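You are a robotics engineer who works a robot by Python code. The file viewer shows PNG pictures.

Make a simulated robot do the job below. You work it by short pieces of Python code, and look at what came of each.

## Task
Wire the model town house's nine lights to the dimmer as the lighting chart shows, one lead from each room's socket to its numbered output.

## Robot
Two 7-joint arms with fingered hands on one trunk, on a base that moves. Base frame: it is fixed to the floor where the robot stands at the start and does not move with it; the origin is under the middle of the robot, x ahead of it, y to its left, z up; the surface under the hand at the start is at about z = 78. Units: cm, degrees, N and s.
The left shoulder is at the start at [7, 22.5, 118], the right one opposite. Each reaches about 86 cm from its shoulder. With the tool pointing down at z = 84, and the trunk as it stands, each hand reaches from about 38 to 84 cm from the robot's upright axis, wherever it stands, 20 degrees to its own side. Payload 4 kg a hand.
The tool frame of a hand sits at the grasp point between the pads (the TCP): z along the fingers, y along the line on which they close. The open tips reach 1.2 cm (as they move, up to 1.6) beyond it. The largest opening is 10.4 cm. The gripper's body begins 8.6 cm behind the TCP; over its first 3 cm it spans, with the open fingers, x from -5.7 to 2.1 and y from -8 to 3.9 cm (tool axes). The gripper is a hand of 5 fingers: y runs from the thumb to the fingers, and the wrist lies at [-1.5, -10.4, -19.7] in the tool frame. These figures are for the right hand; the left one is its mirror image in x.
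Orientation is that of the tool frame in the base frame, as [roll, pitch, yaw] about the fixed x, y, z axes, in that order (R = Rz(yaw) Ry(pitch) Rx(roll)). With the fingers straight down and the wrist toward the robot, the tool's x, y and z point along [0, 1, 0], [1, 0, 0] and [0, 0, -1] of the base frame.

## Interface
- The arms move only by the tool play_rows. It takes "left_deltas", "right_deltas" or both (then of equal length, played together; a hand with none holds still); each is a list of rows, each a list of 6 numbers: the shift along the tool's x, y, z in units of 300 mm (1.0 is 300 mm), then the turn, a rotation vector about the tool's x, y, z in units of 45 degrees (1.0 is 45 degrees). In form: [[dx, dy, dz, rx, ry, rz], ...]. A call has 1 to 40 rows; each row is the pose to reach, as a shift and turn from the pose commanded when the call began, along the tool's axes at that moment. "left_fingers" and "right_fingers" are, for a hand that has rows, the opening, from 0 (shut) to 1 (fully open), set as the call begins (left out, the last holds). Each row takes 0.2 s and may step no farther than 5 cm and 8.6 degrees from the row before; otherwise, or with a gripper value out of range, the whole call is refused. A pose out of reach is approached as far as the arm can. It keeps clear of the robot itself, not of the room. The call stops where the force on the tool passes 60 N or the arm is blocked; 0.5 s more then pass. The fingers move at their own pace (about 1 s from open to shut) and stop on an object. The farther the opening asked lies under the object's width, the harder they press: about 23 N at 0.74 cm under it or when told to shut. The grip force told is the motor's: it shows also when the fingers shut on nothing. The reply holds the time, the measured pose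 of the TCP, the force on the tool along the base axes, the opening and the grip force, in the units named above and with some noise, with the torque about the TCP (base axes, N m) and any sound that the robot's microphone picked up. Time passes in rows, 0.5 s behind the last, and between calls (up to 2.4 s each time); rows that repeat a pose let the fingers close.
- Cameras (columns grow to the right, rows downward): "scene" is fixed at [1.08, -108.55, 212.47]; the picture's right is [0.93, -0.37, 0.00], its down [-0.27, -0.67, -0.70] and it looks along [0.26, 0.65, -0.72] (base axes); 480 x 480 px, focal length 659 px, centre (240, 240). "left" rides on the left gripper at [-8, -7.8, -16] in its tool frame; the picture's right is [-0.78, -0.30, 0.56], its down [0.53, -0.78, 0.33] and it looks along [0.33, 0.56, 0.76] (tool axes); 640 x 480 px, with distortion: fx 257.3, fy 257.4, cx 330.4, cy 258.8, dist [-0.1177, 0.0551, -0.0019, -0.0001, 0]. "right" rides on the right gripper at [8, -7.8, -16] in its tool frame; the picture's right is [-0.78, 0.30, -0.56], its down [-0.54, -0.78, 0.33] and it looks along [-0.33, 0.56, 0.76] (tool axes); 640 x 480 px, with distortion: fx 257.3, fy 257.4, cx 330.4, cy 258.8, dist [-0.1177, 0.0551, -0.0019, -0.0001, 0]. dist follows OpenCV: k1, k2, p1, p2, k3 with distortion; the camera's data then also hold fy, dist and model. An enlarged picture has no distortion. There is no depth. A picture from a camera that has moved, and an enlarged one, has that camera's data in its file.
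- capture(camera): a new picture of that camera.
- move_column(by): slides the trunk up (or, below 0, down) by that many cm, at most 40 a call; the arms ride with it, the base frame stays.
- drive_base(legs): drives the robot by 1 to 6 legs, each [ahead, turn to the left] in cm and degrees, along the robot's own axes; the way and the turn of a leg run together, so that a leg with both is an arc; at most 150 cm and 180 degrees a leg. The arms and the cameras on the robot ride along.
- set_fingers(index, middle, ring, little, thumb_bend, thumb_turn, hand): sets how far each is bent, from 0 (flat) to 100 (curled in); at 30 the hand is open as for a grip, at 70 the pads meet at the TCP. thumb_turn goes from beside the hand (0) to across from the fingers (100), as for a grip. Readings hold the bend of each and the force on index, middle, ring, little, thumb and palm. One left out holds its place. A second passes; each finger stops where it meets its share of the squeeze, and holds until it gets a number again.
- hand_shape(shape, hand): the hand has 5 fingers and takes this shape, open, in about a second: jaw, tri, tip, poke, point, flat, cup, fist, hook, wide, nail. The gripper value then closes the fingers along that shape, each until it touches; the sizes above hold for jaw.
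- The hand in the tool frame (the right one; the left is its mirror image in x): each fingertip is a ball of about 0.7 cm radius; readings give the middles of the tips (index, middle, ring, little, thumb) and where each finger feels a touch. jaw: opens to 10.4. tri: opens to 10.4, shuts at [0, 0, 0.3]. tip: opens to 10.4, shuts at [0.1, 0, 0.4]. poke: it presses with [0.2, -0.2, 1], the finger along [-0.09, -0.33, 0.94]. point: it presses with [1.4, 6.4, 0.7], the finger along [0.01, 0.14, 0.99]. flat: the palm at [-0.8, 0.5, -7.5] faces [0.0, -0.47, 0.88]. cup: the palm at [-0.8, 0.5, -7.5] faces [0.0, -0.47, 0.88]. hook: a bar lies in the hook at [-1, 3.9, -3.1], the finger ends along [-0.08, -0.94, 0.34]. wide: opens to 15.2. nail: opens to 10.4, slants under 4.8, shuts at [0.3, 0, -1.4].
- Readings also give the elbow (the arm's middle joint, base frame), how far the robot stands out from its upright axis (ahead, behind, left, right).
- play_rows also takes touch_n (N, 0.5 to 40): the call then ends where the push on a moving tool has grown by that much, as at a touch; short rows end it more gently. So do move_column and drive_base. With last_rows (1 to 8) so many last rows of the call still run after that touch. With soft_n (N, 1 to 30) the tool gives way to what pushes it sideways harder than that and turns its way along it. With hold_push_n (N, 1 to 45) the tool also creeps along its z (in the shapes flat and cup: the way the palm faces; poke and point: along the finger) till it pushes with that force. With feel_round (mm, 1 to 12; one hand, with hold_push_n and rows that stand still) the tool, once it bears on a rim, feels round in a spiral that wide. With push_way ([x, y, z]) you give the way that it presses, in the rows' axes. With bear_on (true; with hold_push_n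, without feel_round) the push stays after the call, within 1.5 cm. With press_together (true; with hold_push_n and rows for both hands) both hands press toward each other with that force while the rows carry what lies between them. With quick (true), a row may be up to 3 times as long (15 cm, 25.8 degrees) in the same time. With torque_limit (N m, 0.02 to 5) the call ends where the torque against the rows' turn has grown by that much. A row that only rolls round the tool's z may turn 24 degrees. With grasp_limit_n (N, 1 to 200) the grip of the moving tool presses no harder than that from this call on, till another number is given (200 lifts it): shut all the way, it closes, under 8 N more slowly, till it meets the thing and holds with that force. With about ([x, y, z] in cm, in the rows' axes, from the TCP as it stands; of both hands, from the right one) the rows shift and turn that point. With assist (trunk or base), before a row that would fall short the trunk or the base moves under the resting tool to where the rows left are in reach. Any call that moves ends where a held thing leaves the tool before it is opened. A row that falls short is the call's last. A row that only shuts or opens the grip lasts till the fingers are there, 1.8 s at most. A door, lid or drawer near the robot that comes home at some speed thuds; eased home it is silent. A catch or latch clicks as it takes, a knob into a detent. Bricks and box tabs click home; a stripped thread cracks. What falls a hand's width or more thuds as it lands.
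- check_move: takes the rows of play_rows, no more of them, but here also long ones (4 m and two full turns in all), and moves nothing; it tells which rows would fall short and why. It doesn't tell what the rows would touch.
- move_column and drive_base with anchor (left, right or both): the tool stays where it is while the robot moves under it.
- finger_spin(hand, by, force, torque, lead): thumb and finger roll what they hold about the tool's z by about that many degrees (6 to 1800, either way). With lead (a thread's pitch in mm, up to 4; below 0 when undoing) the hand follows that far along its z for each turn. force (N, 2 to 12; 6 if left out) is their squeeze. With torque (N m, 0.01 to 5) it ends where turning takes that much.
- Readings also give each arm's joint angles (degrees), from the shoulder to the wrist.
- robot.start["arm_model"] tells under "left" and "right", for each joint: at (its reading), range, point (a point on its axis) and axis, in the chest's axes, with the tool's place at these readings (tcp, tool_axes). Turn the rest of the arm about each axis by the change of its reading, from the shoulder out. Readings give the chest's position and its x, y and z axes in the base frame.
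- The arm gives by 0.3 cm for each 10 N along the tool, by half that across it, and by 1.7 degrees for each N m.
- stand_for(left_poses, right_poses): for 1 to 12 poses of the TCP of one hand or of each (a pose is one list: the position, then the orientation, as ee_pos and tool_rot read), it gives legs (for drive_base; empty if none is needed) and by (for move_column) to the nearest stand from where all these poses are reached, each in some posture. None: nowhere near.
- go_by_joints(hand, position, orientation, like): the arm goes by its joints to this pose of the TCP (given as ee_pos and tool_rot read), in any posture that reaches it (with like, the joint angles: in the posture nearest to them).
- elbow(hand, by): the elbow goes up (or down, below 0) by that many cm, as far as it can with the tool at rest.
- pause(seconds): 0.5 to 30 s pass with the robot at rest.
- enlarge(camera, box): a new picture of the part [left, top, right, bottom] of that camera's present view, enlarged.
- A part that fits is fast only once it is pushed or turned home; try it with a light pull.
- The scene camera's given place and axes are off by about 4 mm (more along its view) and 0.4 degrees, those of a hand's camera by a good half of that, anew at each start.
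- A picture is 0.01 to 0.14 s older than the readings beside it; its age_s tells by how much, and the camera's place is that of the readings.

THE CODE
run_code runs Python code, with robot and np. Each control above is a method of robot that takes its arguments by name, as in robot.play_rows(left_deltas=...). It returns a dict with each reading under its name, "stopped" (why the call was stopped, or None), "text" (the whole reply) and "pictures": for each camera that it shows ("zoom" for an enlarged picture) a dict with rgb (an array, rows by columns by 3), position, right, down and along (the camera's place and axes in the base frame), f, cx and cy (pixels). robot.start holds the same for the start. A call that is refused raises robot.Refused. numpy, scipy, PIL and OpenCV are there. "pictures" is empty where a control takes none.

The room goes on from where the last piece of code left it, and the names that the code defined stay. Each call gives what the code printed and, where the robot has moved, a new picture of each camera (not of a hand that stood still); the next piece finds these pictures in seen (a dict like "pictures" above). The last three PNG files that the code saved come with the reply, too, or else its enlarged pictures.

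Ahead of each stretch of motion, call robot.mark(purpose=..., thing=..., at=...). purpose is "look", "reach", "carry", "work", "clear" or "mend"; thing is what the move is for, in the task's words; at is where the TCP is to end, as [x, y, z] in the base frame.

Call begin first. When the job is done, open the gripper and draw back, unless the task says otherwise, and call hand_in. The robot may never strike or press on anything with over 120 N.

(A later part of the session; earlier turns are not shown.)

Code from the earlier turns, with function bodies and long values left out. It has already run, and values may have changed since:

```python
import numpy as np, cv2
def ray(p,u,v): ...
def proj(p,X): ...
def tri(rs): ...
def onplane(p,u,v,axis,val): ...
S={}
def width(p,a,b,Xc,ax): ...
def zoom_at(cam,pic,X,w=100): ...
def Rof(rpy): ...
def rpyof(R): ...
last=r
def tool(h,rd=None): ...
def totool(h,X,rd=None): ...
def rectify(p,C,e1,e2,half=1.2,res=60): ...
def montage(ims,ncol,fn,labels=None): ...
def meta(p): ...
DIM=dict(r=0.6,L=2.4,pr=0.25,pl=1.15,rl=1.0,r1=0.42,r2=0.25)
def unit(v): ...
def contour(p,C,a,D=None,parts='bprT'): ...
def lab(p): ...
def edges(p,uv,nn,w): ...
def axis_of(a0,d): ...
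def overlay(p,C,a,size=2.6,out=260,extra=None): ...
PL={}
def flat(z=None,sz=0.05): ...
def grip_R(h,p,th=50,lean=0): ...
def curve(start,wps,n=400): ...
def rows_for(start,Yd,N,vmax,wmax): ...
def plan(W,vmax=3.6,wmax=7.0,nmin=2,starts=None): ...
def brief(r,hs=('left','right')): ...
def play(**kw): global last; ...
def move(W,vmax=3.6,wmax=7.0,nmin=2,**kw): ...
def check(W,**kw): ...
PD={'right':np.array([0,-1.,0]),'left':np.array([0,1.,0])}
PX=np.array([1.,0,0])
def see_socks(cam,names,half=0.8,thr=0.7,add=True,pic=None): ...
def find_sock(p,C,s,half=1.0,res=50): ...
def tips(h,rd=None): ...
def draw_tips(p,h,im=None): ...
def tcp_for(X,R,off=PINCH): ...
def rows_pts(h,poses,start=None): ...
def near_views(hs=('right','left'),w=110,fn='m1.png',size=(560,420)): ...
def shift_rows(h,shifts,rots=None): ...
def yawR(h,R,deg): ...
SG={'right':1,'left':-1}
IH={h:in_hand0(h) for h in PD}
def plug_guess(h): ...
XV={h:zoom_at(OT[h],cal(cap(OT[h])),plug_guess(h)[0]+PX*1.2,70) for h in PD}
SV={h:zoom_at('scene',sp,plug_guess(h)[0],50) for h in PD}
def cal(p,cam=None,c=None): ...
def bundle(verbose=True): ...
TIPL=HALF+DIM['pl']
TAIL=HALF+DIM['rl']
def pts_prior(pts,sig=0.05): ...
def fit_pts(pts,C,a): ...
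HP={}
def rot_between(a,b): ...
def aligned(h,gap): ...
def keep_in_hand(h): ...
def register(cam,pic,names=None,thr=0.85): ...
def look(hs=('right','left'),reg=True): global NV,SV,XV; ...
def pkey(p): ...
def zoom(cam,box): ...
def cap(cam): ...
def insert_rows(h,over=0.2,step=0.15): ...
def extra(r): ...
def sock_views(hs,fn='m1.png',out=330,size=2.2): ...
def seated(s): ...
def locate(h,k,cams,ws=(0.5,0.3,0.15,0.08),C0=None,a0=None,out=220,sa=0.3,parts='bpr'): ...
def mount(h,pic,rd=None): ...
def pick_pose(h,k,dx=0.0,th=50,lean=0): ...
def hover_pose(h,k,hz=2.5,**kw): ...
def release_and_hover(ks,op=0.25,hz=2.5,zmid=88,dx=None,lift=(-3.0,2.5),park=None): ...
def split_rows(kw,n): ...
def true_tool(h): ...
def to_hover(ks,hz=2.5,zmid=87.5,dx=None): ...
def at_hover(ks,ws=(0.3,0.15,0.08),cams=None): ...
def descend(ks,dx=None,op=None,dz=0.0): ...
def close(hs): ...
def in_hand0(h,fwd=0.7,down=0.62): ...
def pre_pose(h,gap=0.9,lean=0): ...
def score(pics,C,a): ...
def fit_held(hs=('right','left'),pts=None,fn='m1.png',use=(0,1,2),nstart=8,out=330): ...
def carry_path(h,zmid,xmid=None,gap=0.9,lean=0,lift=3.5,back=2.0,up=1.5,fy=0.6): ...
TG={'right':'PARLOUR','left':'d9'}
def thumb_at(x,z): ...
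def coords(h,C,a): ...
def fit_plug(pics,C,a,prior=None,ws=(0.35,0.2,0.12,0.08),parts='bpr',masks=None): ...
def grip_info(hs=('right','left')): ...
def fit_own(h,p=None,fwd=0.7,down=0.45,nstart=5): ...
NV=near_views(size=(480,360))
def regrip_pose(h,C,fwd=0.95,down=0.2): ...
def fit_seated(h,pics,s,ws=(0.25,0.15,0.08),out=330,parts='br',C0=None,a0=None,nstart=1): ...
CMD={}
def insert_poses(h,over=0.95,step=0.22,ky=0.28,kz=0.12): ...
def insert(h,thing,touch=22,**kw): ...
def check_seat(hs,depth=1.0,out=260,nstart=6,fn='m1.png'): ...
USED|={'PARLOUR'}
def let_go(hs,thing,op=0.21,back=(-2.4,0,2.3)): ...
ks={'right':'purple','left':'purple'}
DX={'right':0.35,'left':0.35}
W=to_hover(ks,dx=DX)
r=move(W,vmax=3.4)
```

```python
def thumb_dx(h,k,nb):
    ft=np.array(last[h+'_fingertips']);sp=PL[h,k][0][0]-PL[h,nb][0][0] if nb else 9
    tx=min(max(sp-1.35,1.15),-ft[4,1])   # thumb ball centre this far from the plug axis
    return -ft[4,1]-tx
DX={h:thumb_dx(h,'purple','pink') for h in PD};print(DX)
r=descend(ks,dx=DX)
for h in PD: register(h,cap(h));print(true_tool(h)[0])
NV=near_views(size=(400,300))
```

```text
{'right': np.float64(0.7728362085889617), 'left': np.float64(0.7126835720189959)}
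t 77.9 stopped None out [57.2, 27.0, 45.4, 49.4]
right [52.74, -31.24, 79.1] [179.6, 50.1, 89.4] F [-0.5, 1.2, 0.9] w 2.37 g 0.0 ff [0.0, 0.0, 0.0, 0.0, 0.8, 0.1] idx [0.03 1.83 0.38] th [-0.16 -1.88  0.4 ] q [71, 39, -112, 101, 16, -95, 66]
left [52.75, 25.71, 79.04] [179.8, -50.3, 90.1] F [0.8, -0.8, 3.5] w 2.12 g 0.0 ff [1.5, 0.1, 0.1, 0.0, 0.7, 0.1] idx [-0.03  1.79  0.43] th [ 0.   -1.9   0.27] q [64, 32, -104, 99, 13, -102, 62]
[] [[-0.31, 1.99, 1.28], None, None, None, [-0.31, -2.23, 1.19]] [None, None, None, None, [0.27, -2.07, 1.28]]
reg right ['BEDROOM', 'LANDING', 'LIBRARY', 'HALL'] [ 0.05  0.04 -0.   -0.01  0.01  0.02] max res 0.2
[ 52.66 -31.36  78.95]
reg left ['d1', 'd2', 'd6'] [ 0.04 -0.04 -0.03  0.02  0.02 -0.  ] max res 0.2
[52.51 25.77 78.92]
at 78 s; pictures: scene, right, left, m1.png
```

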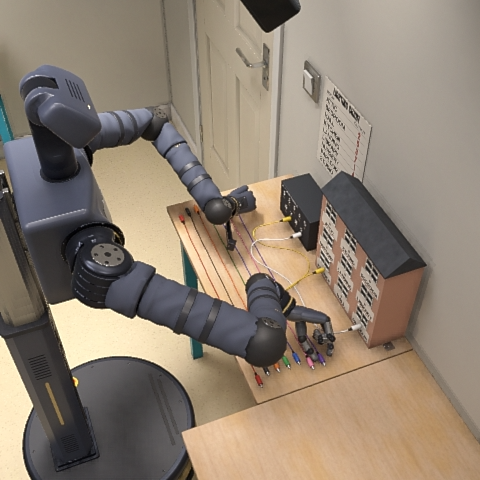

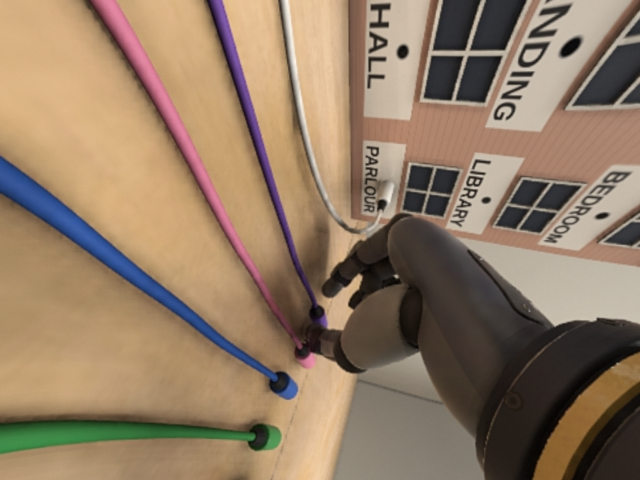

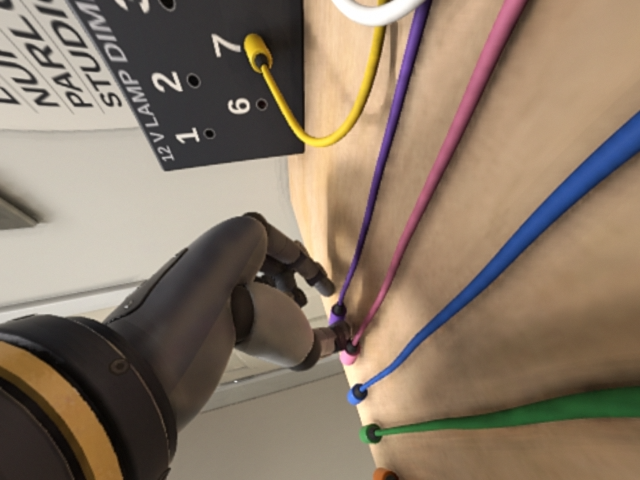

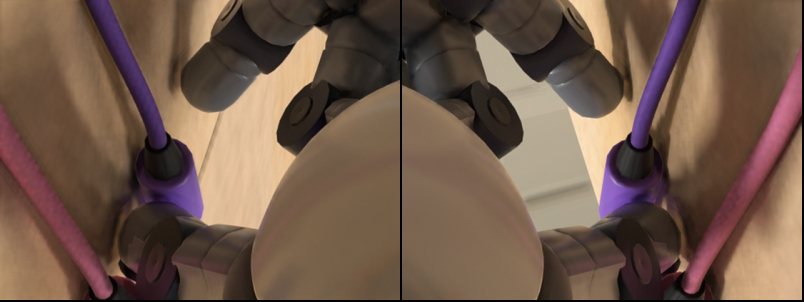

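```python
def close(hs,DX=None):
    kw={}
    for h in hs:
        ff=last[h+'_finger forces'];tot=ff[0]+ff[4];dz=-0.15 if tot<0.4 else (-0.08 if tot<1.6 else (0 if tot<4 else 0.05))
        y=unit(tool(h)[1][:,1]*[1,1,0]);s=-0.55*(DX or {}).get(h,0)
        kw[h+'_deltas']=shift_rows(h,[y*s*f+[0,0,dz] for f in (0.05,0.35,0.75,1.0)]);kw[h+'_fingers']=0
    r=play(**kw,grasp_limit_n=7);brief(r,list(hs));grip_info(hs)
    ok=all(1.9<last[h+'_fingertips'][0][1]-last[h+'_fingertips'][4][1]<2.7 and min(last[h+'_finger forces'][0],last[h+'_finger forces'][4])>1.5 for h in hs)
    print('grip ok',ok);return ok
def carry(W,thing,hs=None,vmax=2.8,wmax=6.3,use=(0,1,2)):
    hs=hs or list(W)
    robot.mark(purpose='carry',thing=thing,at=W[hs[0]][-1][0].tolist())
    r=move(W,vmax=vmax,wmax=wmax,grasp_limit_n=13);brief(r,hs);extra(r);grip_info(hs)
    if r['stopped'] is None: look(hs);fit_held(hs,use=use,out=300)
ok=close(['right','left'],DX)
if ok:
    TG={'right':'NURSERY','left':'d6'}
    for h in PD: IH[h]=in_hand0(h,0.75,0.48)
    W={'right':carry_path('right',88.5,53.5,up=0.3),'left':carry_path('left',85,53.5,up=1.5)}
    carry(W,'purple lead')
```

```text
t 79.6 stopped None out [56.6, 27.0, 45.6, 49.6]
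right [52.32, -31.35, 79.02] [179.5, 50.1, 89.4] F [1.4, 0.0, 2.1] w 0.69 g 7.2 ff [8.9, 0.1, 0.0, 0.0, 5.8, 0.1] idx [0.12 1.33 0.39] th [-0.04 -0.86  0.27] q [70, 39, -112, 102, 15, -96, 66]
left [52.36, 25.81, 79.17] [179.4, -50.4, 90.6] F [1.1, -0.9, 2.5] w 0.56 g 7.2 ff [9.2, 0.0, 0.0, 0.0, 6.3, 0.0] idx [-0.09  1.04  0.43] th [ 0.03 -1.17  0.26] q [64, 32, -104, 99, 13, -103, 62]
right tips apart 2.19 | f0 N 8.9 down 41 fwd 35 deg | f4 N 5.8 down 20 fwd -1 deg
left tips apart 2.21 | f0 N 9.2 down 38 fwd 22 deg | f4 N 6.3 down 24 fwd 1 deg
grip ok True
t 83.7 stopped None out [62.1, 27.0, 54.3, 51.0]
right [60.55, -8.88, 90.24] [-179.4, 51.3, -177.8] F [0.0, 0.3, 0.5] w 0.82 g 5.9 ff [5.5, 0.0, 0.1, 0.1, 5.8, 0.0] idx [0.12 1.23 0.38] th [-0.04 -0.86  0.27] q [95, 42, -122, 106, 4, -16, 26]
left [60.34, 16.06, 81.36] [179.6, -51.5, -1.6] F [0.6, -0.1, 0.3] w 0.56 g 6.2 ff [5.7, 0.0, 0.0, 0.0, 5.9, 0.1] idx [-0.12  0.88  0.5 ] th [-0.09 -1.2   0.26] q [74, 50, -110, 96, -24, -6, 37]
[] [[-0.18, 0.51, 0.49], None, None, None, [-0.26, -0.63, 0.42]] [[0.21, 0.8, 0.51], None, None, None, [0.13, -0.44, 0.47]]
right tips apart 2.09 | f0 N 5.5 down 20 fwd 6 deg | f4 N 5.8 down 32 fwd 6 deg
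left tips apart 2.08 | f0 N 5.7 down 6 fwd -7 deg | f4 N 5.9 down 22 fwd 1 deg
reg right ['d1', 'd2', 'd3', 'd4', 'd5', 'd6', 'd8', 'LANDING', 'HALL'] [ 0.12 -0.04  0.07 -0.05  0.03  0.02] max res 0.5
reg left ['ATTIC', 'NURSERY', 'LANDING', 'LIBRARY', 'HALL'] [0.09 0.08 0.08 0.01 0.03 0.02] max res 0.6
right a [1.   0.02 0.02] q 0.91 tip-socket [-0.88 -0.02 -0.06] in hand [-0.08  0.15  0.87] [-0.64 -0.01  0.77] scores [35.5, 35.4, 35.4, 35.4, 35.4]
left a [ 1.   -0.02  0.02] q 0.90 tip-socket [-1.05  0.02 -0.34] in hand [ 0.12 -0.04  0.93] [ 0.64 -0.01  0.77] scores [33.8, 33.7, 33.6, 32.1, 30.7]
at 84 s; pictures: scene, right, left, m1.png
```

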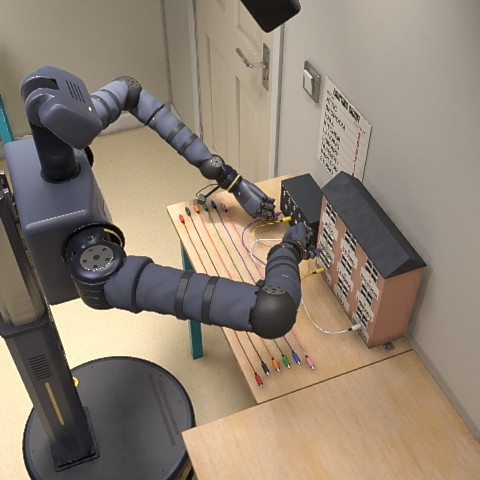

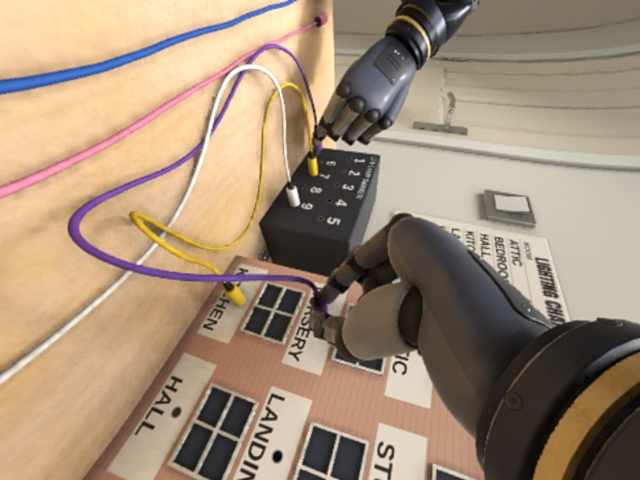

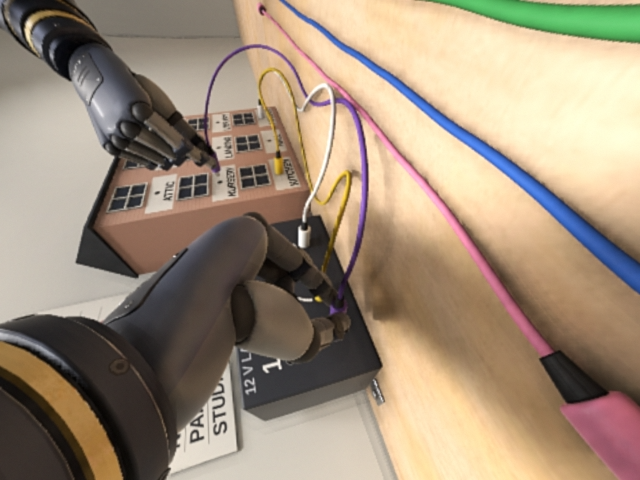

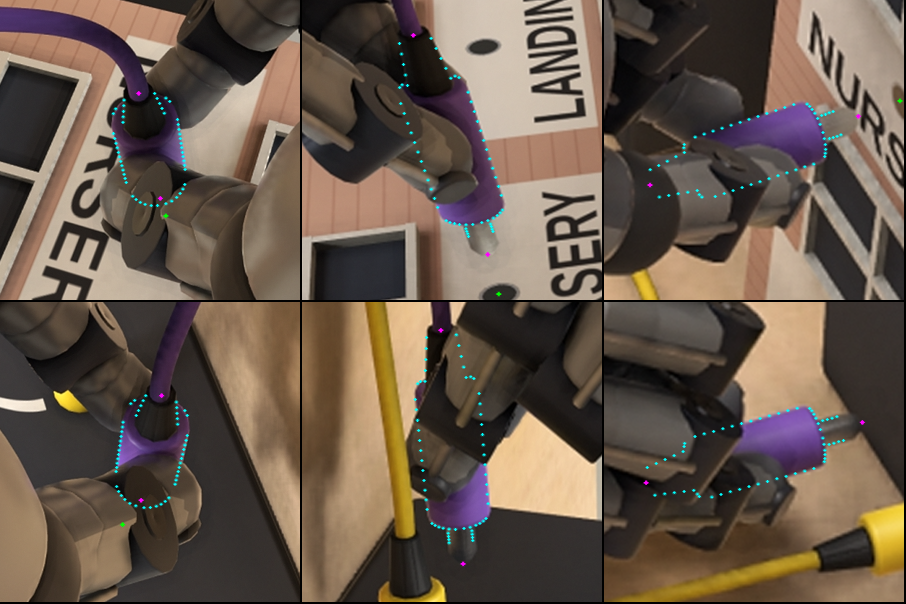

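```python
ok1=insert('right','purple lead into NURSERY socket')
ok2=ok1 and insert('left','purple lead into output 6')
print(ok1,ok2)
if ok1 and ok2:
    USED|={'NURSERY','d6'};let_go(['right','left'],'purple lead');check_seat(['right','left'],nstart=2,out=220)
else: check_seat(['left' if ok1 else 'right'],0.6)
```

```text
t 86.8 stopped None out [64.6, 27.0, 54.3, 49.7]
right [63.12, -8.92, 90.8] [179.5, 50.3, -179.8] F [-4.9, 2.1, 4.1] w 0.35 g 4.6 ff [6.3, 0.0, 0.0, 0.0, 3.8, 0.0] idx [0.11 0.94 0.26] th [-0.04 -0.26  0.19] q [96, 39, -123, 100, 7, -13, 27]
[] [[-0.21, 0.53, 0.46], None, None, None, [-0.13, -0.67, 0.47]] [[0.34, 0.5, 0.44], None, None, None, [0.28, 0.1, 0.52]]
right tips apart 1.20 | f0 N 6.3 down 34 fwd -1 deg | f4 N 3.8 down 52 fwd 7 deg
False False
reg right ['d1', 'd2', 'd3', 'd4', 'd5', 'd6', 'd8', 'LANDING', 'HALL'] [ 0.09 -0.04  0.05  0.03  0.1   0.07] max res 0.4
reg left ['LIBRARY', 'HALL'] [ 0.    0.03  0.03 -0.01  0.01  0.05] max res 0.4
NURSERY front-socket [-0.34 -0.14 -0.14] axis [0.98 0.22 0.01] q 0.80
   fwd -0.31 side -0.13 down 1.04 yaw 11.9 pitch -0.2 cmd-true [ 0.24 -0.27 -0.23]
at 87 s; pictures: scene, right, m1.png
```

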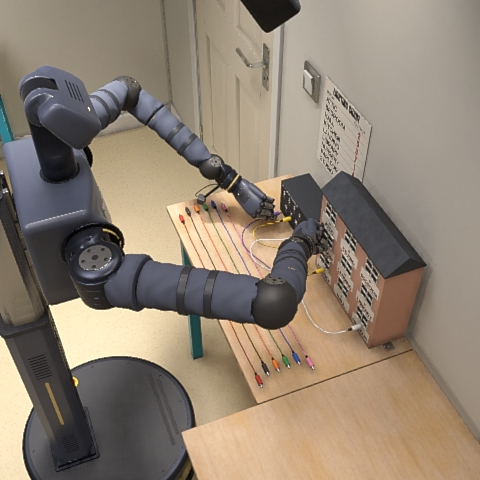

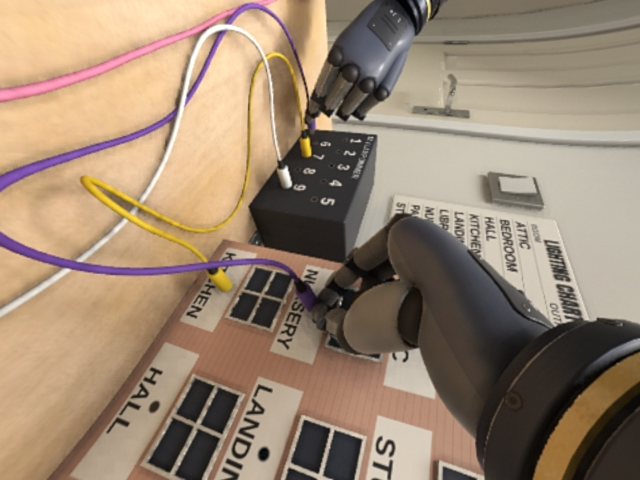

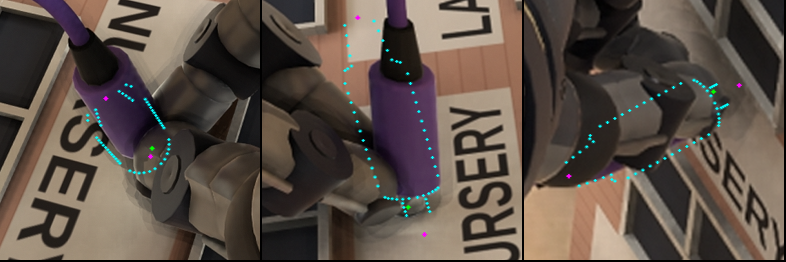

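```python
robot.mark(purpose='mend',thing='purple lead into NURSERY socket',at=[61.9,-8.6,90.0])
r=play(right_deltas=shift_rows('right',[[-0.2,0.25,0.2],[-0.7,0.45,0.2],[-1.2,0.55,0.0]]),right_fingers=0.21);brief(r,['right']);extra(r)
CMD.pop('right',None);check_seat(['right'],0.6,out=300,nstart=10)
```

```text
t 87.9 stopped None out [63.8, 27.0, 54.3, 49.9]
right [62.21, -8.53, 90.52] [179.7, 50.3, 180.0] F [1.0, 0.2, -1.1] w 2.4 g 0.2 ff [0.0, 0.1, 0.1, 0.1, 0.1, 0.0] idx [0.01 1.78 0.38] th [-0.01 -1.99  0.28] q [95, 39, -123, 102, 7, -15, 27]
[] [[-0.17, 0.4, 0.47], None, None, None, [-0.2, -0.69, 0.39]] None
reg right ['d1', 'd2', 'd3', 'd4', 'd5', 'd6', 'd8', 'LANDING', 'HALL'] [-0.   -0.06  0.06 -0.05 -0.01  0.06] max res 0.7
reg left ['ATTIC', 'HALL'] [-0.02  0.04 -0.01  0.02 -0.   -0.08] max res 0.4
NURSERY front-socket [-0.61 -0.   -0.19] axis [0.99 0.09 0.05] q 0.80
   fwd 0.29 side -0.18 down 0.85 yaw 4.7 pitch -2.7 cmd-true [nan nan nan]
at 88 s; pictures: scene, right, m1.png
```

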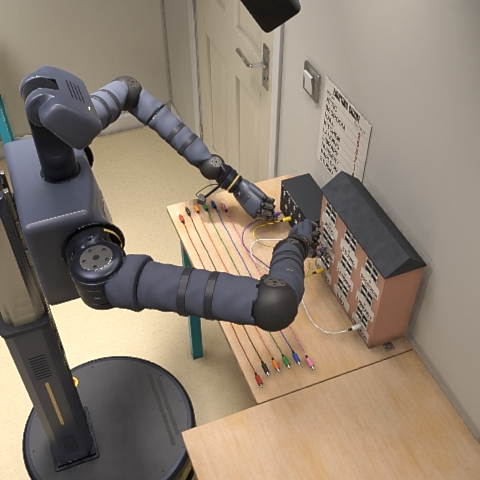

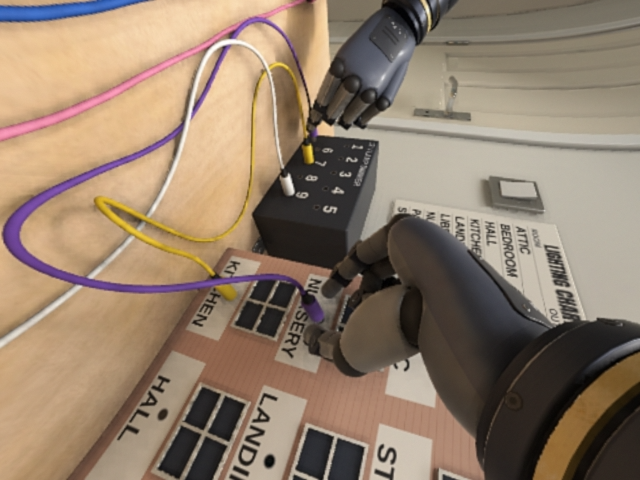

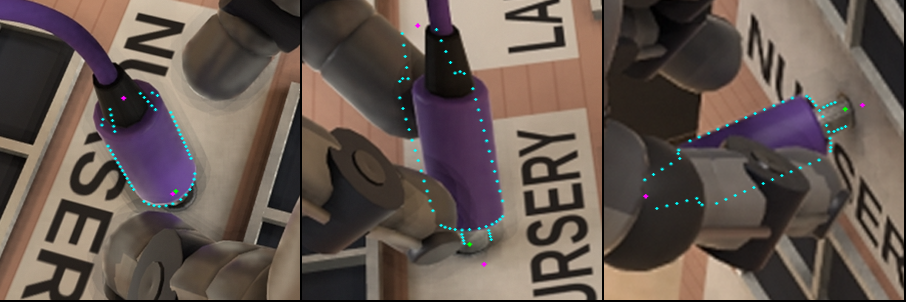

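```python
h='right';a0=unit([1,0.03,0.22]);C0=S['NURSERY']+[0.45,0,0]-a0*TIPL
C,a,im=fit_seated(h,[cal(NV[h]),cal(XV[h]),cal(SV[h])],'NURSERY',C0=C0,a0=a0,nstart=10,out=300,parts='bpr');montage(im,3,'m1.png');HP[h]=(C,a);print(coords(h,C,a),C+a*TIPL-S['NURSERY'],C-S['NURSERY'])
```

```text
NURSERY front-socket [-0.62 -0.02 -0.17] axis [ 0.99 -0.    0.17] q 0.96
fwd 0.29 side -0.09 down 0.96 yaw -0.4 pitch -9.3 [ 0.36 -0.02  0.  ] [-1.78 -0.01 -0.36]
at 88 s; pictures: m1.png
```

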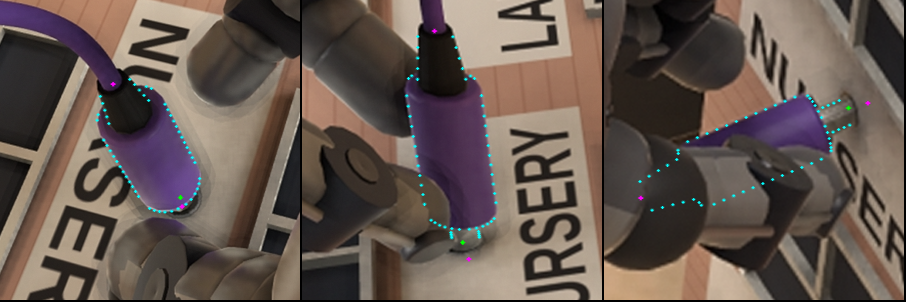

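```python
C,a=HP['right'];R=grip_R('right',PX,57);at=unit([1,0,0.12]);upv=unit([-0.12,0,1])
p=C-0.8*a+0.15*upv
r=play(**plan({'right':[(p,R)]},vmax=0.45,wmax=3.5,nmin=3,starts={'right':true_tool('right')}))
r=play(right_deltas=[[0]*6],right_fingers=0,grasp_limit_n=22);brief(r,['right']);extra(r);grip_info(['right'])
look(['right']);h='right'
C,a,im=fit_seated(h,[cal(NV[h]),cal(XV[h]),cal(SV[h])],'NURSERY',C0=C,a0=a,nstart=8,out=300,parts='bpr');montage(im,3,'m1.png');HP[h]=(C,a);print(coords(h,C,a),C+a*TIPL-S['NURSERY'],C-S['NURSERY'])
```

```text
t 90.5 stopped None out [63.3, 27.0, 54.3, 51.0]
right [61.76, -8.71, 89.57] [-179.6, 56.7, -179.4] F [-1.4, -1.0, 0.3] w 0.34 g 22.0 ff [21.5, 0.1, 0.1, 0.0, 22.3, 0.0] idx [0.08 0.84 0.41] th [-0.04 -1.23  0.31] q [86, 42, -115, 104, -4, -20, 25]
[] [[-0.24, 0.47, 0.45], None, None, None, [-0.07, -0.75, 0.43]] [[0.13, 0.5, 0.33], None, None, None, [0.0, -0.69, 0.36]]
right tips apart 2.07 | f0 N 21.5 down -2 fwd -15 deg | f4 N 22.3 down 7 fwd 1 deg
reg right ['d1', 'd2', 'd3', 'd4', 'd5', 'd8', 'LANDING', 'HALL'] [ 0.05 -0.    0.2   0.02  0.04 -0.02] max res 0.4
reg left ['ATTIC', 'HALL'] [-0.02  0.05 -0.    0.02  0.   -0.08] max res 0.4
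NURSERY front-socket [-0.66 -0.08 -0.12] axis [0.99 0.02 0.15] q 0.85
fwd 0.77 side -0.12 down 0.05 yaw 0.9 pitch -1.7 [ 0.33 -0.06  0.03] [-1.83 -0.1  -0.29]
at 91 s; pictures: scene, right, m1.png
```

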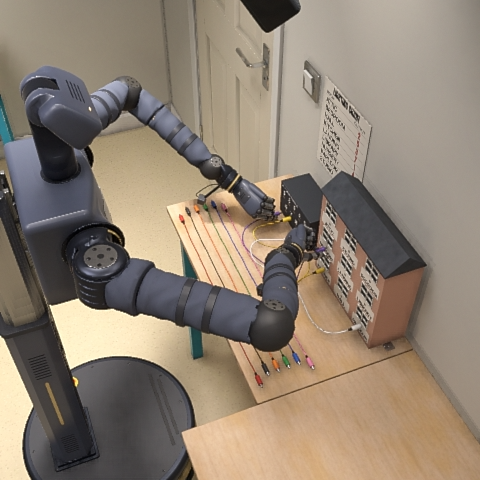

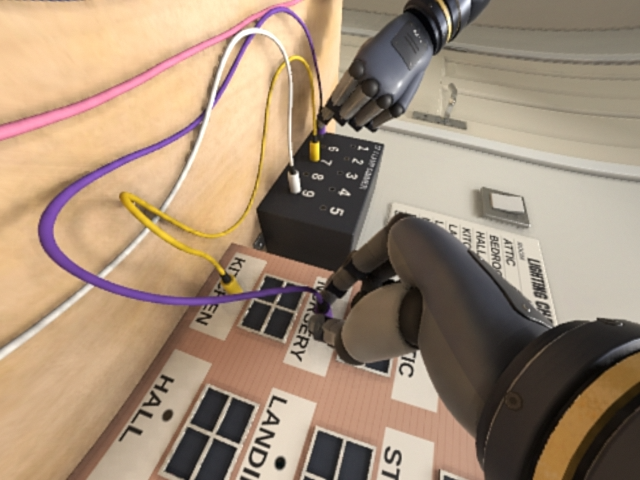

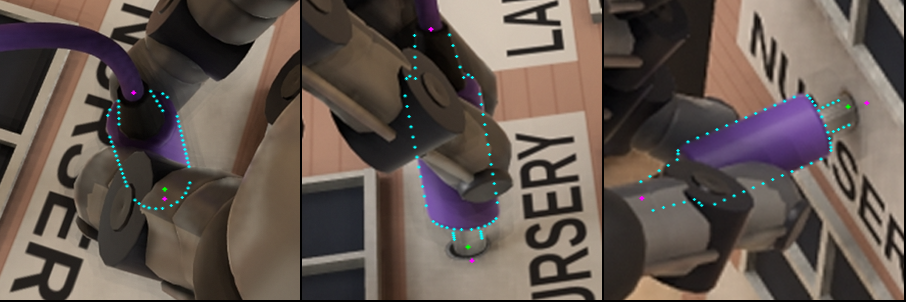

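```python
def insert_poses(h,over=0.95,step=0.2,ky=0.28,kz=0.18,step2=0.17):
    C,a=HP[h];gap=S[TG[h]][0]-(C+a*TIPL)[0]
    g1=max(min(gap-0.1,0.25),0.12) if gap>0 else gap-0.05
    rows=plan({h:[aligned(h,g1)]},vmax=0.6,wmax=3.5,nmin=2)[h+'_deltas']
    gs=[]
    if g1>-0.5: gs+=list(np.linspace(g1,-0.59,int(np.ceil((g1+0.59)/0.3))+1)[1:])
    g0=min(g1,-0.59);ge=-DIM['pl']-over
    gs+=list(np.linspace(g0,ge,int(np.ceil((g0-ge)/step2))+1)[1:]);ps=[]
    for g in gs:
        p,R=aligned(h,g);ov=max(-g-0.59,0);ps.append((p+ov*np.array([0,-SG[h]*ky,kz]),R))
    return rows+rows_pts(h,ps),ps[-1][0]-tool(h)[0]
def insert(h,thing,touch=22,squeeze=False,**kw):
    robot.mark(purpose='work',thing=thing,at=aligned(h,-1.0)[0].tolist())
    rows,d=insert_poses(h,**kw);CMD[h]=true_tool(h)[0]+d
    k={h+'_deltas':rows}
    if squeeze: k[h+'_fingers']=0
    r=play(**k,touch_n=touch,grasp_limit_n=22);brief(r,[h]);extra(r);grip_info([h])
    return 'snap' in r['text']
ok=insert('right','purple lead into NURSERY socket');print(ok)
check_seat(['right'],1.0 if ok else 0.6,out=300)
```

```text
t 93.6 stopped None out [64.0, 27.0, 54.3, 49.2]
right [62.58, -8.39, 90.09] [179.9, 48.4, 179.3] F [-11.0, 2.7, -1.7] w 0.32 g 21.9 ff [24.8, 0.0, 0.1, 0.0, 21.6, 0.0] idx [0.18 0.71 0.36] th [ 0.07 -1.2   0.32] q [96, 38, -124, 100, 11, -14, 26]
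['heard: snap'] [[-0.16, 0.47, 0.44], None, None, None, [-0.1, -0.69, 0.36]] [[0.14, 0.53, 0.43], None, None, None, [0.14, -0.68, 0.35]]
right tips apart 1.91 | f0 N 24.8 down 5 fwd 24 deg | f4 N 21.6 down 8 fwd -2 deg
True
reg right ['d1', 'd2', 'd3', 'd4', 'd5', 'd6', 'd8', 'LANDING', 'HALL'] [ 0.11  0.01 -0.03  0.06  0.08  0.02] max res 0.5
reg left ['ATTIC', 'LANDING', 'LIBRARY', 'HALL'] [ 0.04  0.05  0.    0.06  0.   -0.03] max res 0.5
NURSERY front-socket [ 0.04 -0.07  0.02] axis [ 1. -0.  0.] q 0.90
   fwd 0.62 side -0.12 down 0.12 yaw 0.5 pitch -2.0 cmd-true [ 0.78 -0.31  0.15]
at 94 s; pictures: scene, right, m1.png
```

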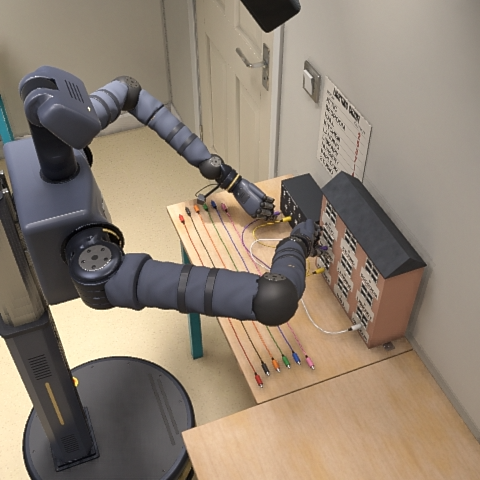

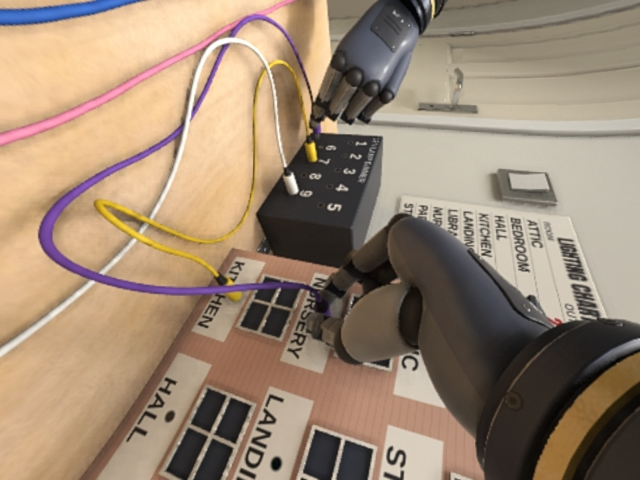

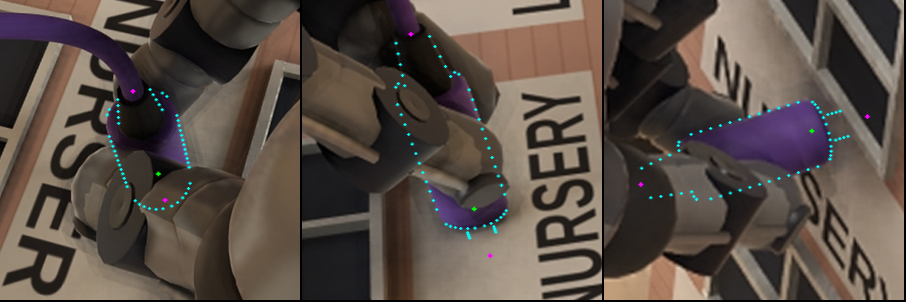

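```python
USED|={'NURSERY'}
look(['left']);fit_held(['left'],nstart=6,fn='m2.png',out=240);grip_info(['left'])
ok=insert('left','purple lead into output 6',squeeze=True,ky=0.25,kz=0.13);print(ok)
check_seat(['left'],1.0 if ok else 0.6,out=240)
```

```text
reg right ['d1', 'd2', 'd3', 'd4', 'd5', 'd6', 'd8', 'LANDING', 'HALL'] [ 0.1   0.02 -0.03  0.08  0.07  0.02] max res 0.5
reg left ['ATTIC', 'LANDING', 'LIBRARY', 'HALL'] [ 0.04  0.05 -0.    0.06  0.   -0.03] max res 0.5
left a [ 1.   -0.02  0.02] q 0.93 tip-socket [-1.16  0.06 -0.21] in hand [ 0.12 -0.05  0.93] [ 0.64 -0.01  0.77] scores [33.6, 33.5, 33.0, 33.0, 32.8]
left tips apart 2.14 | f0 N 5.7 down -1 fwd -10 deg | f4 N 5.6 down 8 fwd -6 deg
t 97.1 stopped None out [64.1, 27.0, 53.0, 49.2]
left [62.66, 15.84, 81.95] [179.5, -50.1, -0.7] F [-10.7, -1.0, 0.6] w 0.46 g 22.2 ff [20.1, 0.0, 0.0, 0.0, 19.2, 0.0] idx [-0.12  0.83  0.35] th [-0.17 -0.99  0.23] q [77, 47, -113, 91, -20, -3, 38]
['heard: snap'] [[-0.16, 0.52, 0.52], None, None, None, [-0.37, -0.57, 0.45]] [[0.12, 0.5, 0.38], None, None, None, [0.15, -0.68, 0.36]]
left tips apart 1.82 | f0 N 20.1 down 24 fwd 19 deg | f4 N 19.2 down 35 fwd 5 deg
True
reg right ['d2', 'd3', 'd4', 'd5', 'd8', 'LANDING', 'HALL'] [ 0.1   0.   -0.03  0.07  0.07  0.02] max res 0.5
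reg left ['d8', 'ATTIC', 'LANDING', 'LIBRARY', 'HALL'] [-0.01  0.03  0.1   0.09  0.02  0.04] max res 0.7
d6 front-socket [ 0.03 -0.02 -0.  ] axis [ 1.    0.03 -0.01] q 0.90
   fwd 0.55 side 0.02 down 0.70 yaw -2.8 pitch 0.6 cmd-true [ 0.68  0.33 -0.04]
at 97 s; pictures: scene, left, m2.png, m1.png
```

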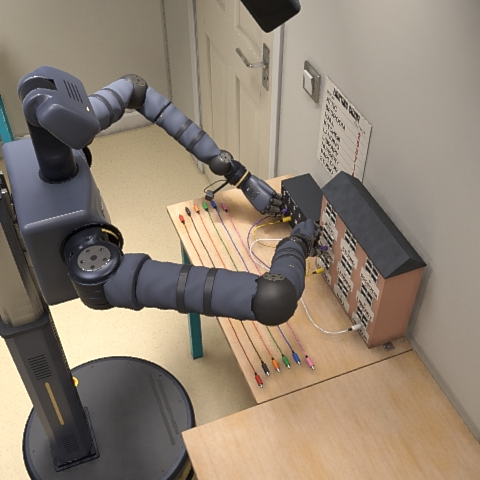

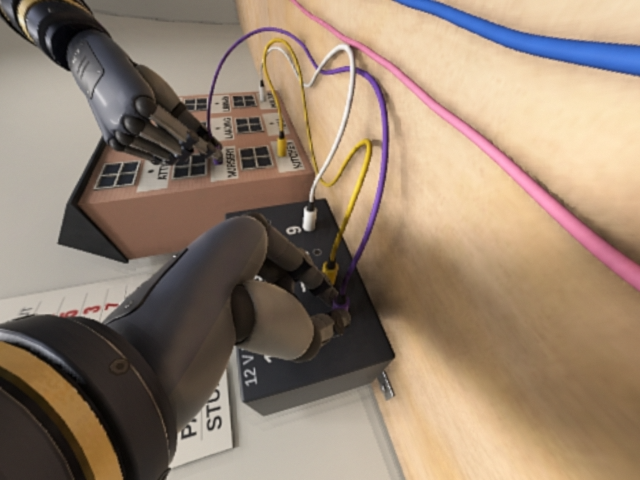

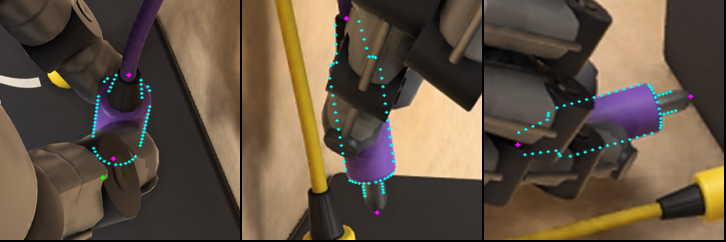

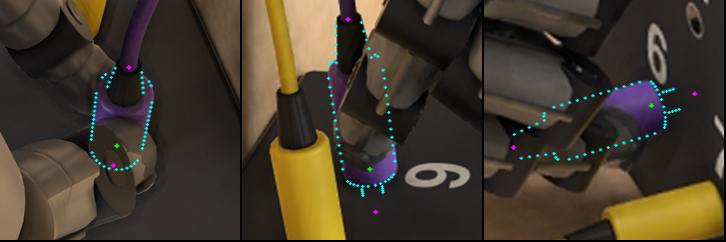

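```python
USED|={'d6'}
let_go(['right','left'],'purple lead');check_seat(['right','left'],nstart=2,out=200,fn='m2.png')
ks={'left':'pink'};W=to_hover(ks,dx={'left':0.3},zmid=86)
robot.mark(purpose='reach',thing='pink lead',at=pick_pose('left','pink')[0].tolist())
r=move(W,vmax=3.4);brief(r,['left']);extra(r)
at_hover(ks)
```

```text
t 98.5 stopped None out [62.0, 27.0, 54.3, 50.1]
right [60.27, -8.84, 92.24] [-180.0, 48.7, 179.0] F [0.0, 0.2, -1.0] w 2.2 g 0.2 ff [0.0, 0.0, 0.0, 0.1, 0.0, 0.0] idx [0.02 1.85 0.43] th [-0.05 -1.89  0.29] q [101, 40, -127, 107, 8, -18, 30]
left [60.39, 15.71, 84.14] [179.6, -50.4, -0.3] F [0.3, 1.0, 0.5] w 2.19 g 0.0 ff [0.0, 0.1, 0.0, 0.0, 0.0, 0.1] idx [0.01 1.82 0.38] th [ 0.02 -1.92  0.33] q [82, 50, -118, 99, -18, -8, 38]
[] None None
reg right ['d1', 'd2', 'd3', 'd4', 'd5', 'd8', 'LANDING', 'HALL'] [-0.04  0.01  0.   -0.02  0.01  0.03] max res 0.6
reg left ['d2', 'd3', 'd8', 'ATTIC', 'HALL'] [0.04 0.06 0.02 0.01 0.05 0.05] max res 0.3
NURSERY front-socket [ 0.04 -0.02 -0.  ] axis [ 1.    0.01 -0.  ] q 0.96
   fwd 2.99 side 0.10 down 2.34 yaw 1.8 pitch -1.3 cmd-true [ 3.1  -0.17 -2.09]
d6 front-socket [ 0.04 -0.01 -0.  ] axis [ 1.    0.03 -0.01] q 0.99
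   fwd 2.76 side -0.15 down 2.89 yaw -2.6 pitch 1.2 cmd-true [ 2.9   0.46 -2.21]
t 102.1 stopped None out [61.7, 27.0, 46.7, 50.1]
left [49.6, 25.87, 81.69] [-180.0, -49.9, 90.0] F [0.3, 0.2, -0.2] w 2.19 g 0.0 ff [0.1, 0.0, 0.1, 0.0, 0.0, 0.0] idx [0.01 1.82 0.38] th [ 0.02 -1.92  0.33] q [71, 34, -110, 108, 18, -107, 67]
[] None None
reg left ['d1', 'd2'] [-0.01  0.06 -0.04 -0.02 -0.   -0.02] max res 0.5
left pink [49.18 26.52 78.58] [-0.  1. -0.] moved [-0.15 -0.04  0.  ] q 1.00
   true-read [-0.02  0.1  -0.16] to go [-0.4  -0.2  -2.61]
at 102 s; pictures: scene, right, left, m2.png, m1.png
```

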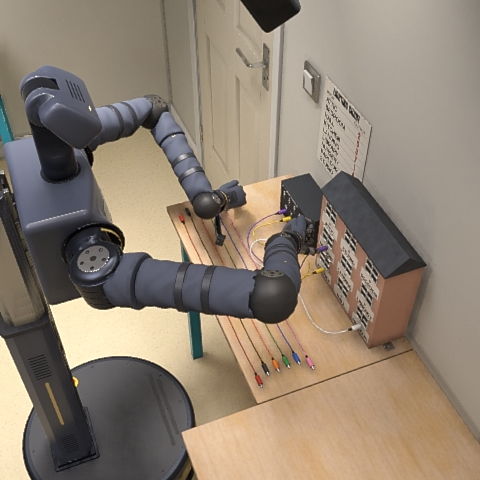

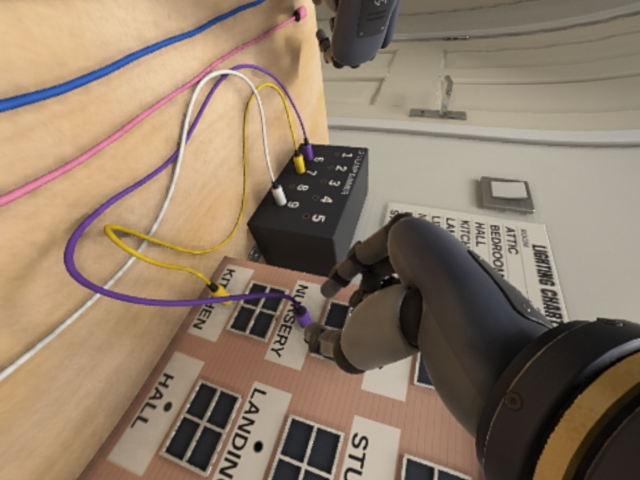

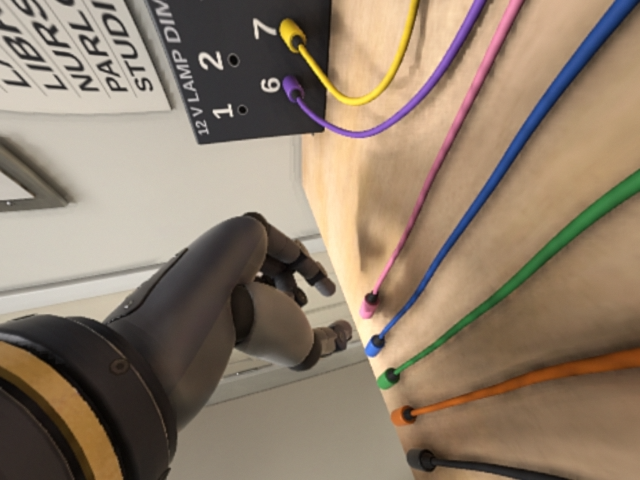

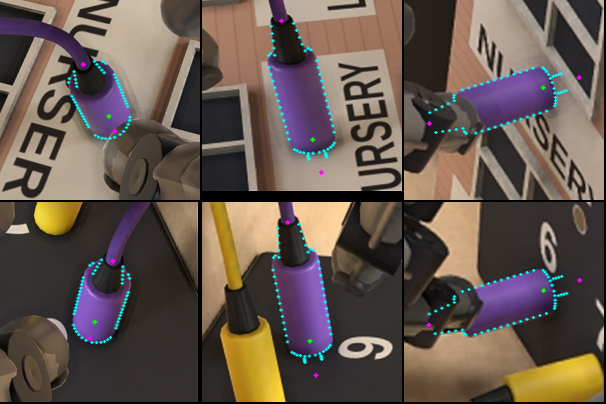

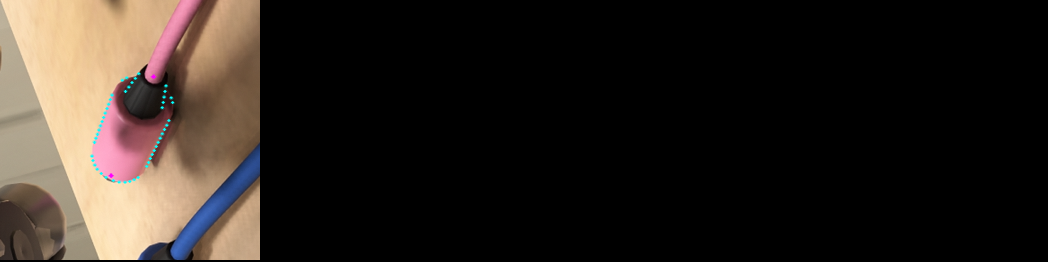

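```python
def descend(ks,dx=None,op=None,dz=-0.12):
    st={h:true_tool(h) for h in ks};W={}
    for h,k in ks.items():
        p,R=pick_pose(h,k,dx=(dx or {}).get(h,0));p=p+[0,0,dz];W[h]=[(p+[0,0,1.3],R),(p,R)]
    kw=plan(W,vmax=0.5,wmax=3,starts=st)
    r=play(**kw,touch_n=9);brief(r,list(ks));extra(r);return r
def close(hs,DX=None):
    kw={}
    for h in hs:
        ff=last[h+'_finger forces'];tot=ff[0]+ff[4];dz=float(np.clip(-(5.0-tot)*0.04,-0.25,0.05))
        y=unit(tool(h)[1][:,1]*[1,1,0]);s=-0.55*(DX or {}).get(h,0)
        kw[h+'_deltas']=shift_rows(h,[y*s*f+[0,0,dz] for f in (0.05,0.35,0.75,1.0)]);kw[h+'_fingers']=0
    r=play(**kw,grasp_limit_n=7);brief(r,list(hs));grip_info(hs)
    ok=all(1.9<last[h+'_fingertips'][0][1]-last[h+'_fingertips'][4][1]<2.7 and min(last[h+'_finger forces'][0],last[h+'_finger forces'][4])>1.5 for h in hs)
    print('grip ok',ok);return ok
def table_contact(hs):
    ok=True
    for h in hs:
        t=last.get(h+'_touch') or [None]*5;p,R=tool(h)
        for i in (0,4):
            if t[i] is not None:
                z=(p+R@np.array(t[i]))[2]
                if z>78.35: ok=False;print(h,'finger',i,'touches at z %.2f'%z)
    return ok
DX={'left':0.35}
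r=descend(ks,dx=DX)
if table_contact(['left']) and close(['left'],DX):
    TG['left']='d8';IH['left']=in_hand0('left',0.78,0.48)
    W={'left':carry_path('left',86.5,53.5,back=1.5,up=3.0)}
    carry(W,'pink lead')
else: NV=near_views(['left'])
```

```text
t 104.2 stopped None out [61.7, 27.0, 45.7, 50.1]
left [49.73, 25.59, 78.97] [179.6, -50.1, 90.2] F [-0.2, -0.4, 5.0] w 2.11 g 0.1 ff [2.7, 0.0, 0.1, 0.1, 2.4, 0.0] idx [0.01 1.82 0.38] th [ 0.06 -1.93  0.27] q [68, 32, -111, 104, 17, -105, 69]
[] [[-0.28, 2.02, 1.17], None, None, None, [-0.31, -2.21, 1.24]] None
t 105.5 stopped None out [61.7, 27.0, 45.9, 50.1]
left [49.68, 25.61, 79.18] [179.3, -50.1, 90.3] F [1.6, 0.6, 4.7] w 0.24 g 7.1 ff [11.9, 0.0, 0.0, 0.1, 7.1, 0.1] idx [-0.08  1.06  0.51] th [ 0.06 -1.05  0.22] q [68, 32, -111, 105, 16, -105, 69]
left tips apart 2.11 | f0 N 11.9 down 90 fwd 90 deg | f4 N 7.1 down 24 fwd 1 deg
grip ok True
t 109.6 stopped None out [61.7, 27.0, 50.2, 50.1]
left [60.25, 9.48, 81.16] [-179.8, -51.0, -1.5] F [1.1, 0.2, -0.4] w 0.17 g 5.2 ff [6.1, 0.0, 0.0, 0.1, 7.0, 0.0] idx [-0.08  0.96  0.53] th [-0.21 -1.09  0.31] q [80, 40, -118, 97, -20, -16, 42]
[] [[-0.32, 0.59, 0.59], None, None, None, [-0.32, -0.64, 0.58]] None
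left tips apart 2.05 | f0 N 6.1 down 31 fwd -16 deg | f4 N 7.0 down 30 fwd 17 deg
reg right ['d3', 'd4', 'd5', 'd8', 'LANDING', 'HALL'] [ 0.02 -0.07 -0.01 -0.04  0.03  0.09] max res 0.5
reg left ['d1', 'd2', 'ATTIC', 'BEDROOM', 'LANDING', 'LIBRARY', 'HALL'] [-0.02  0.06  0.09  0.02  0.01 -0.01] max res 2.0
left a [ 1.    0.   -0.04] q 0.80 tip-socket [-1.22  0.39 -0.79] in hand [-0.02 -0.1   0.97] [ 0.59 -0.02  0.81] scores [19.2, 17.0, 16.4, 12.4, 11.5]
at 110 s; pictures: scene, left, m1.png
```

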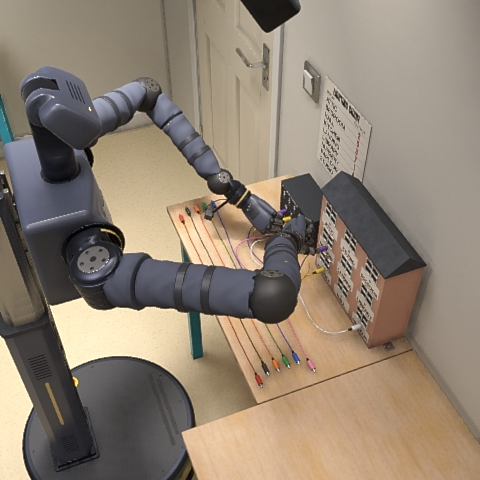

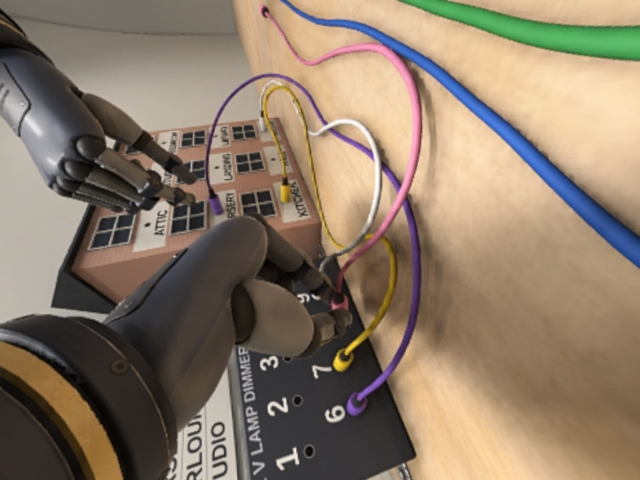

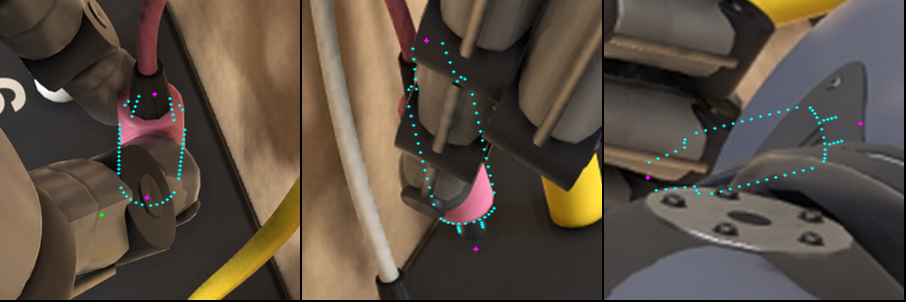

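```python
IH['left']=in_hand0('left',0.65,0.68)
fit_held(['left'],use=(0,1),nstart=14,out=330);print(coords('left',*HP['left']))
montage([NV['left']['rgb'][60:420,120:520],XV['left']['rgb'][60:420,120:520]],2,'m2.png')
```

```text
left a [ 0.99  0.15 -0.04] q 0.86 tip-socket [-1.25  0.59 -0.83] in hand [-0.07  0.02  1.  ] [ 0.59 -0.17  0.79] scores [21.1, 20.8, 20.7, 20.6, 18.7]
fwd 0.72 side 0.02 down 0.70 yaw -9.9 pitch 3.3
at 110 s; pictures: m1.png, m2.png
```

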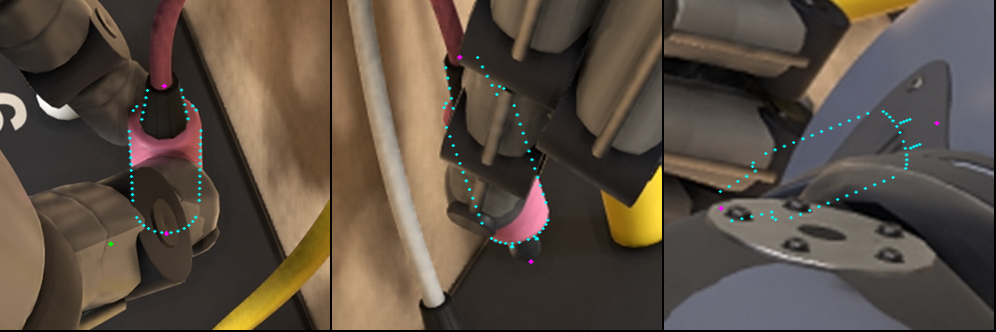

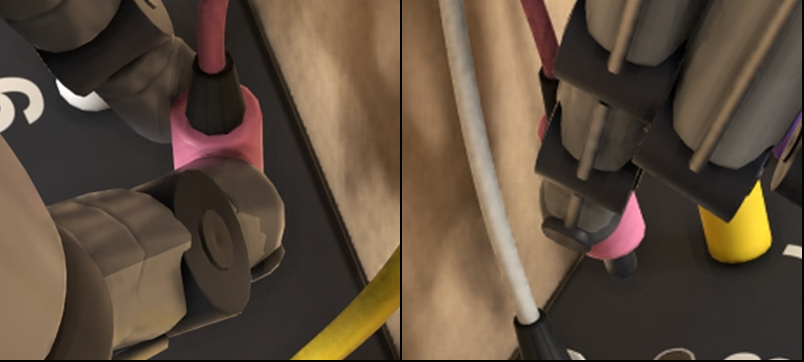

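```python
pts={'left':[(cal(NV['left']),-TAIL,np.array([331,122.])),(cal(XV['left']),TIPL,np.array([345,336.])),(cal(XV['left']),-TAIL,np.array([268,131.]))]}
fit_held(['left'],pts=pts,use=(0,1),nstart=8,out=330);print(coords('left',*HP['left']))
```

```text
pts res [ 0.02 -0.02 -0.    0.    0.03  0.  ]
left a [ 0.98  0.17 -0.04] q 0.91 tip-socket [-1.27  0.63 -0.84] in hand [-0.08  0.03  1.  ] [ 0.59 -0.19  0.79] scores [21.8, 21.8, 21.8, 21.7, 21.6]
fwd 0.72 side 0.03 down 0.70 yaw -11.1 pitch 3.3
at 110 s; pictures: m1.png
```

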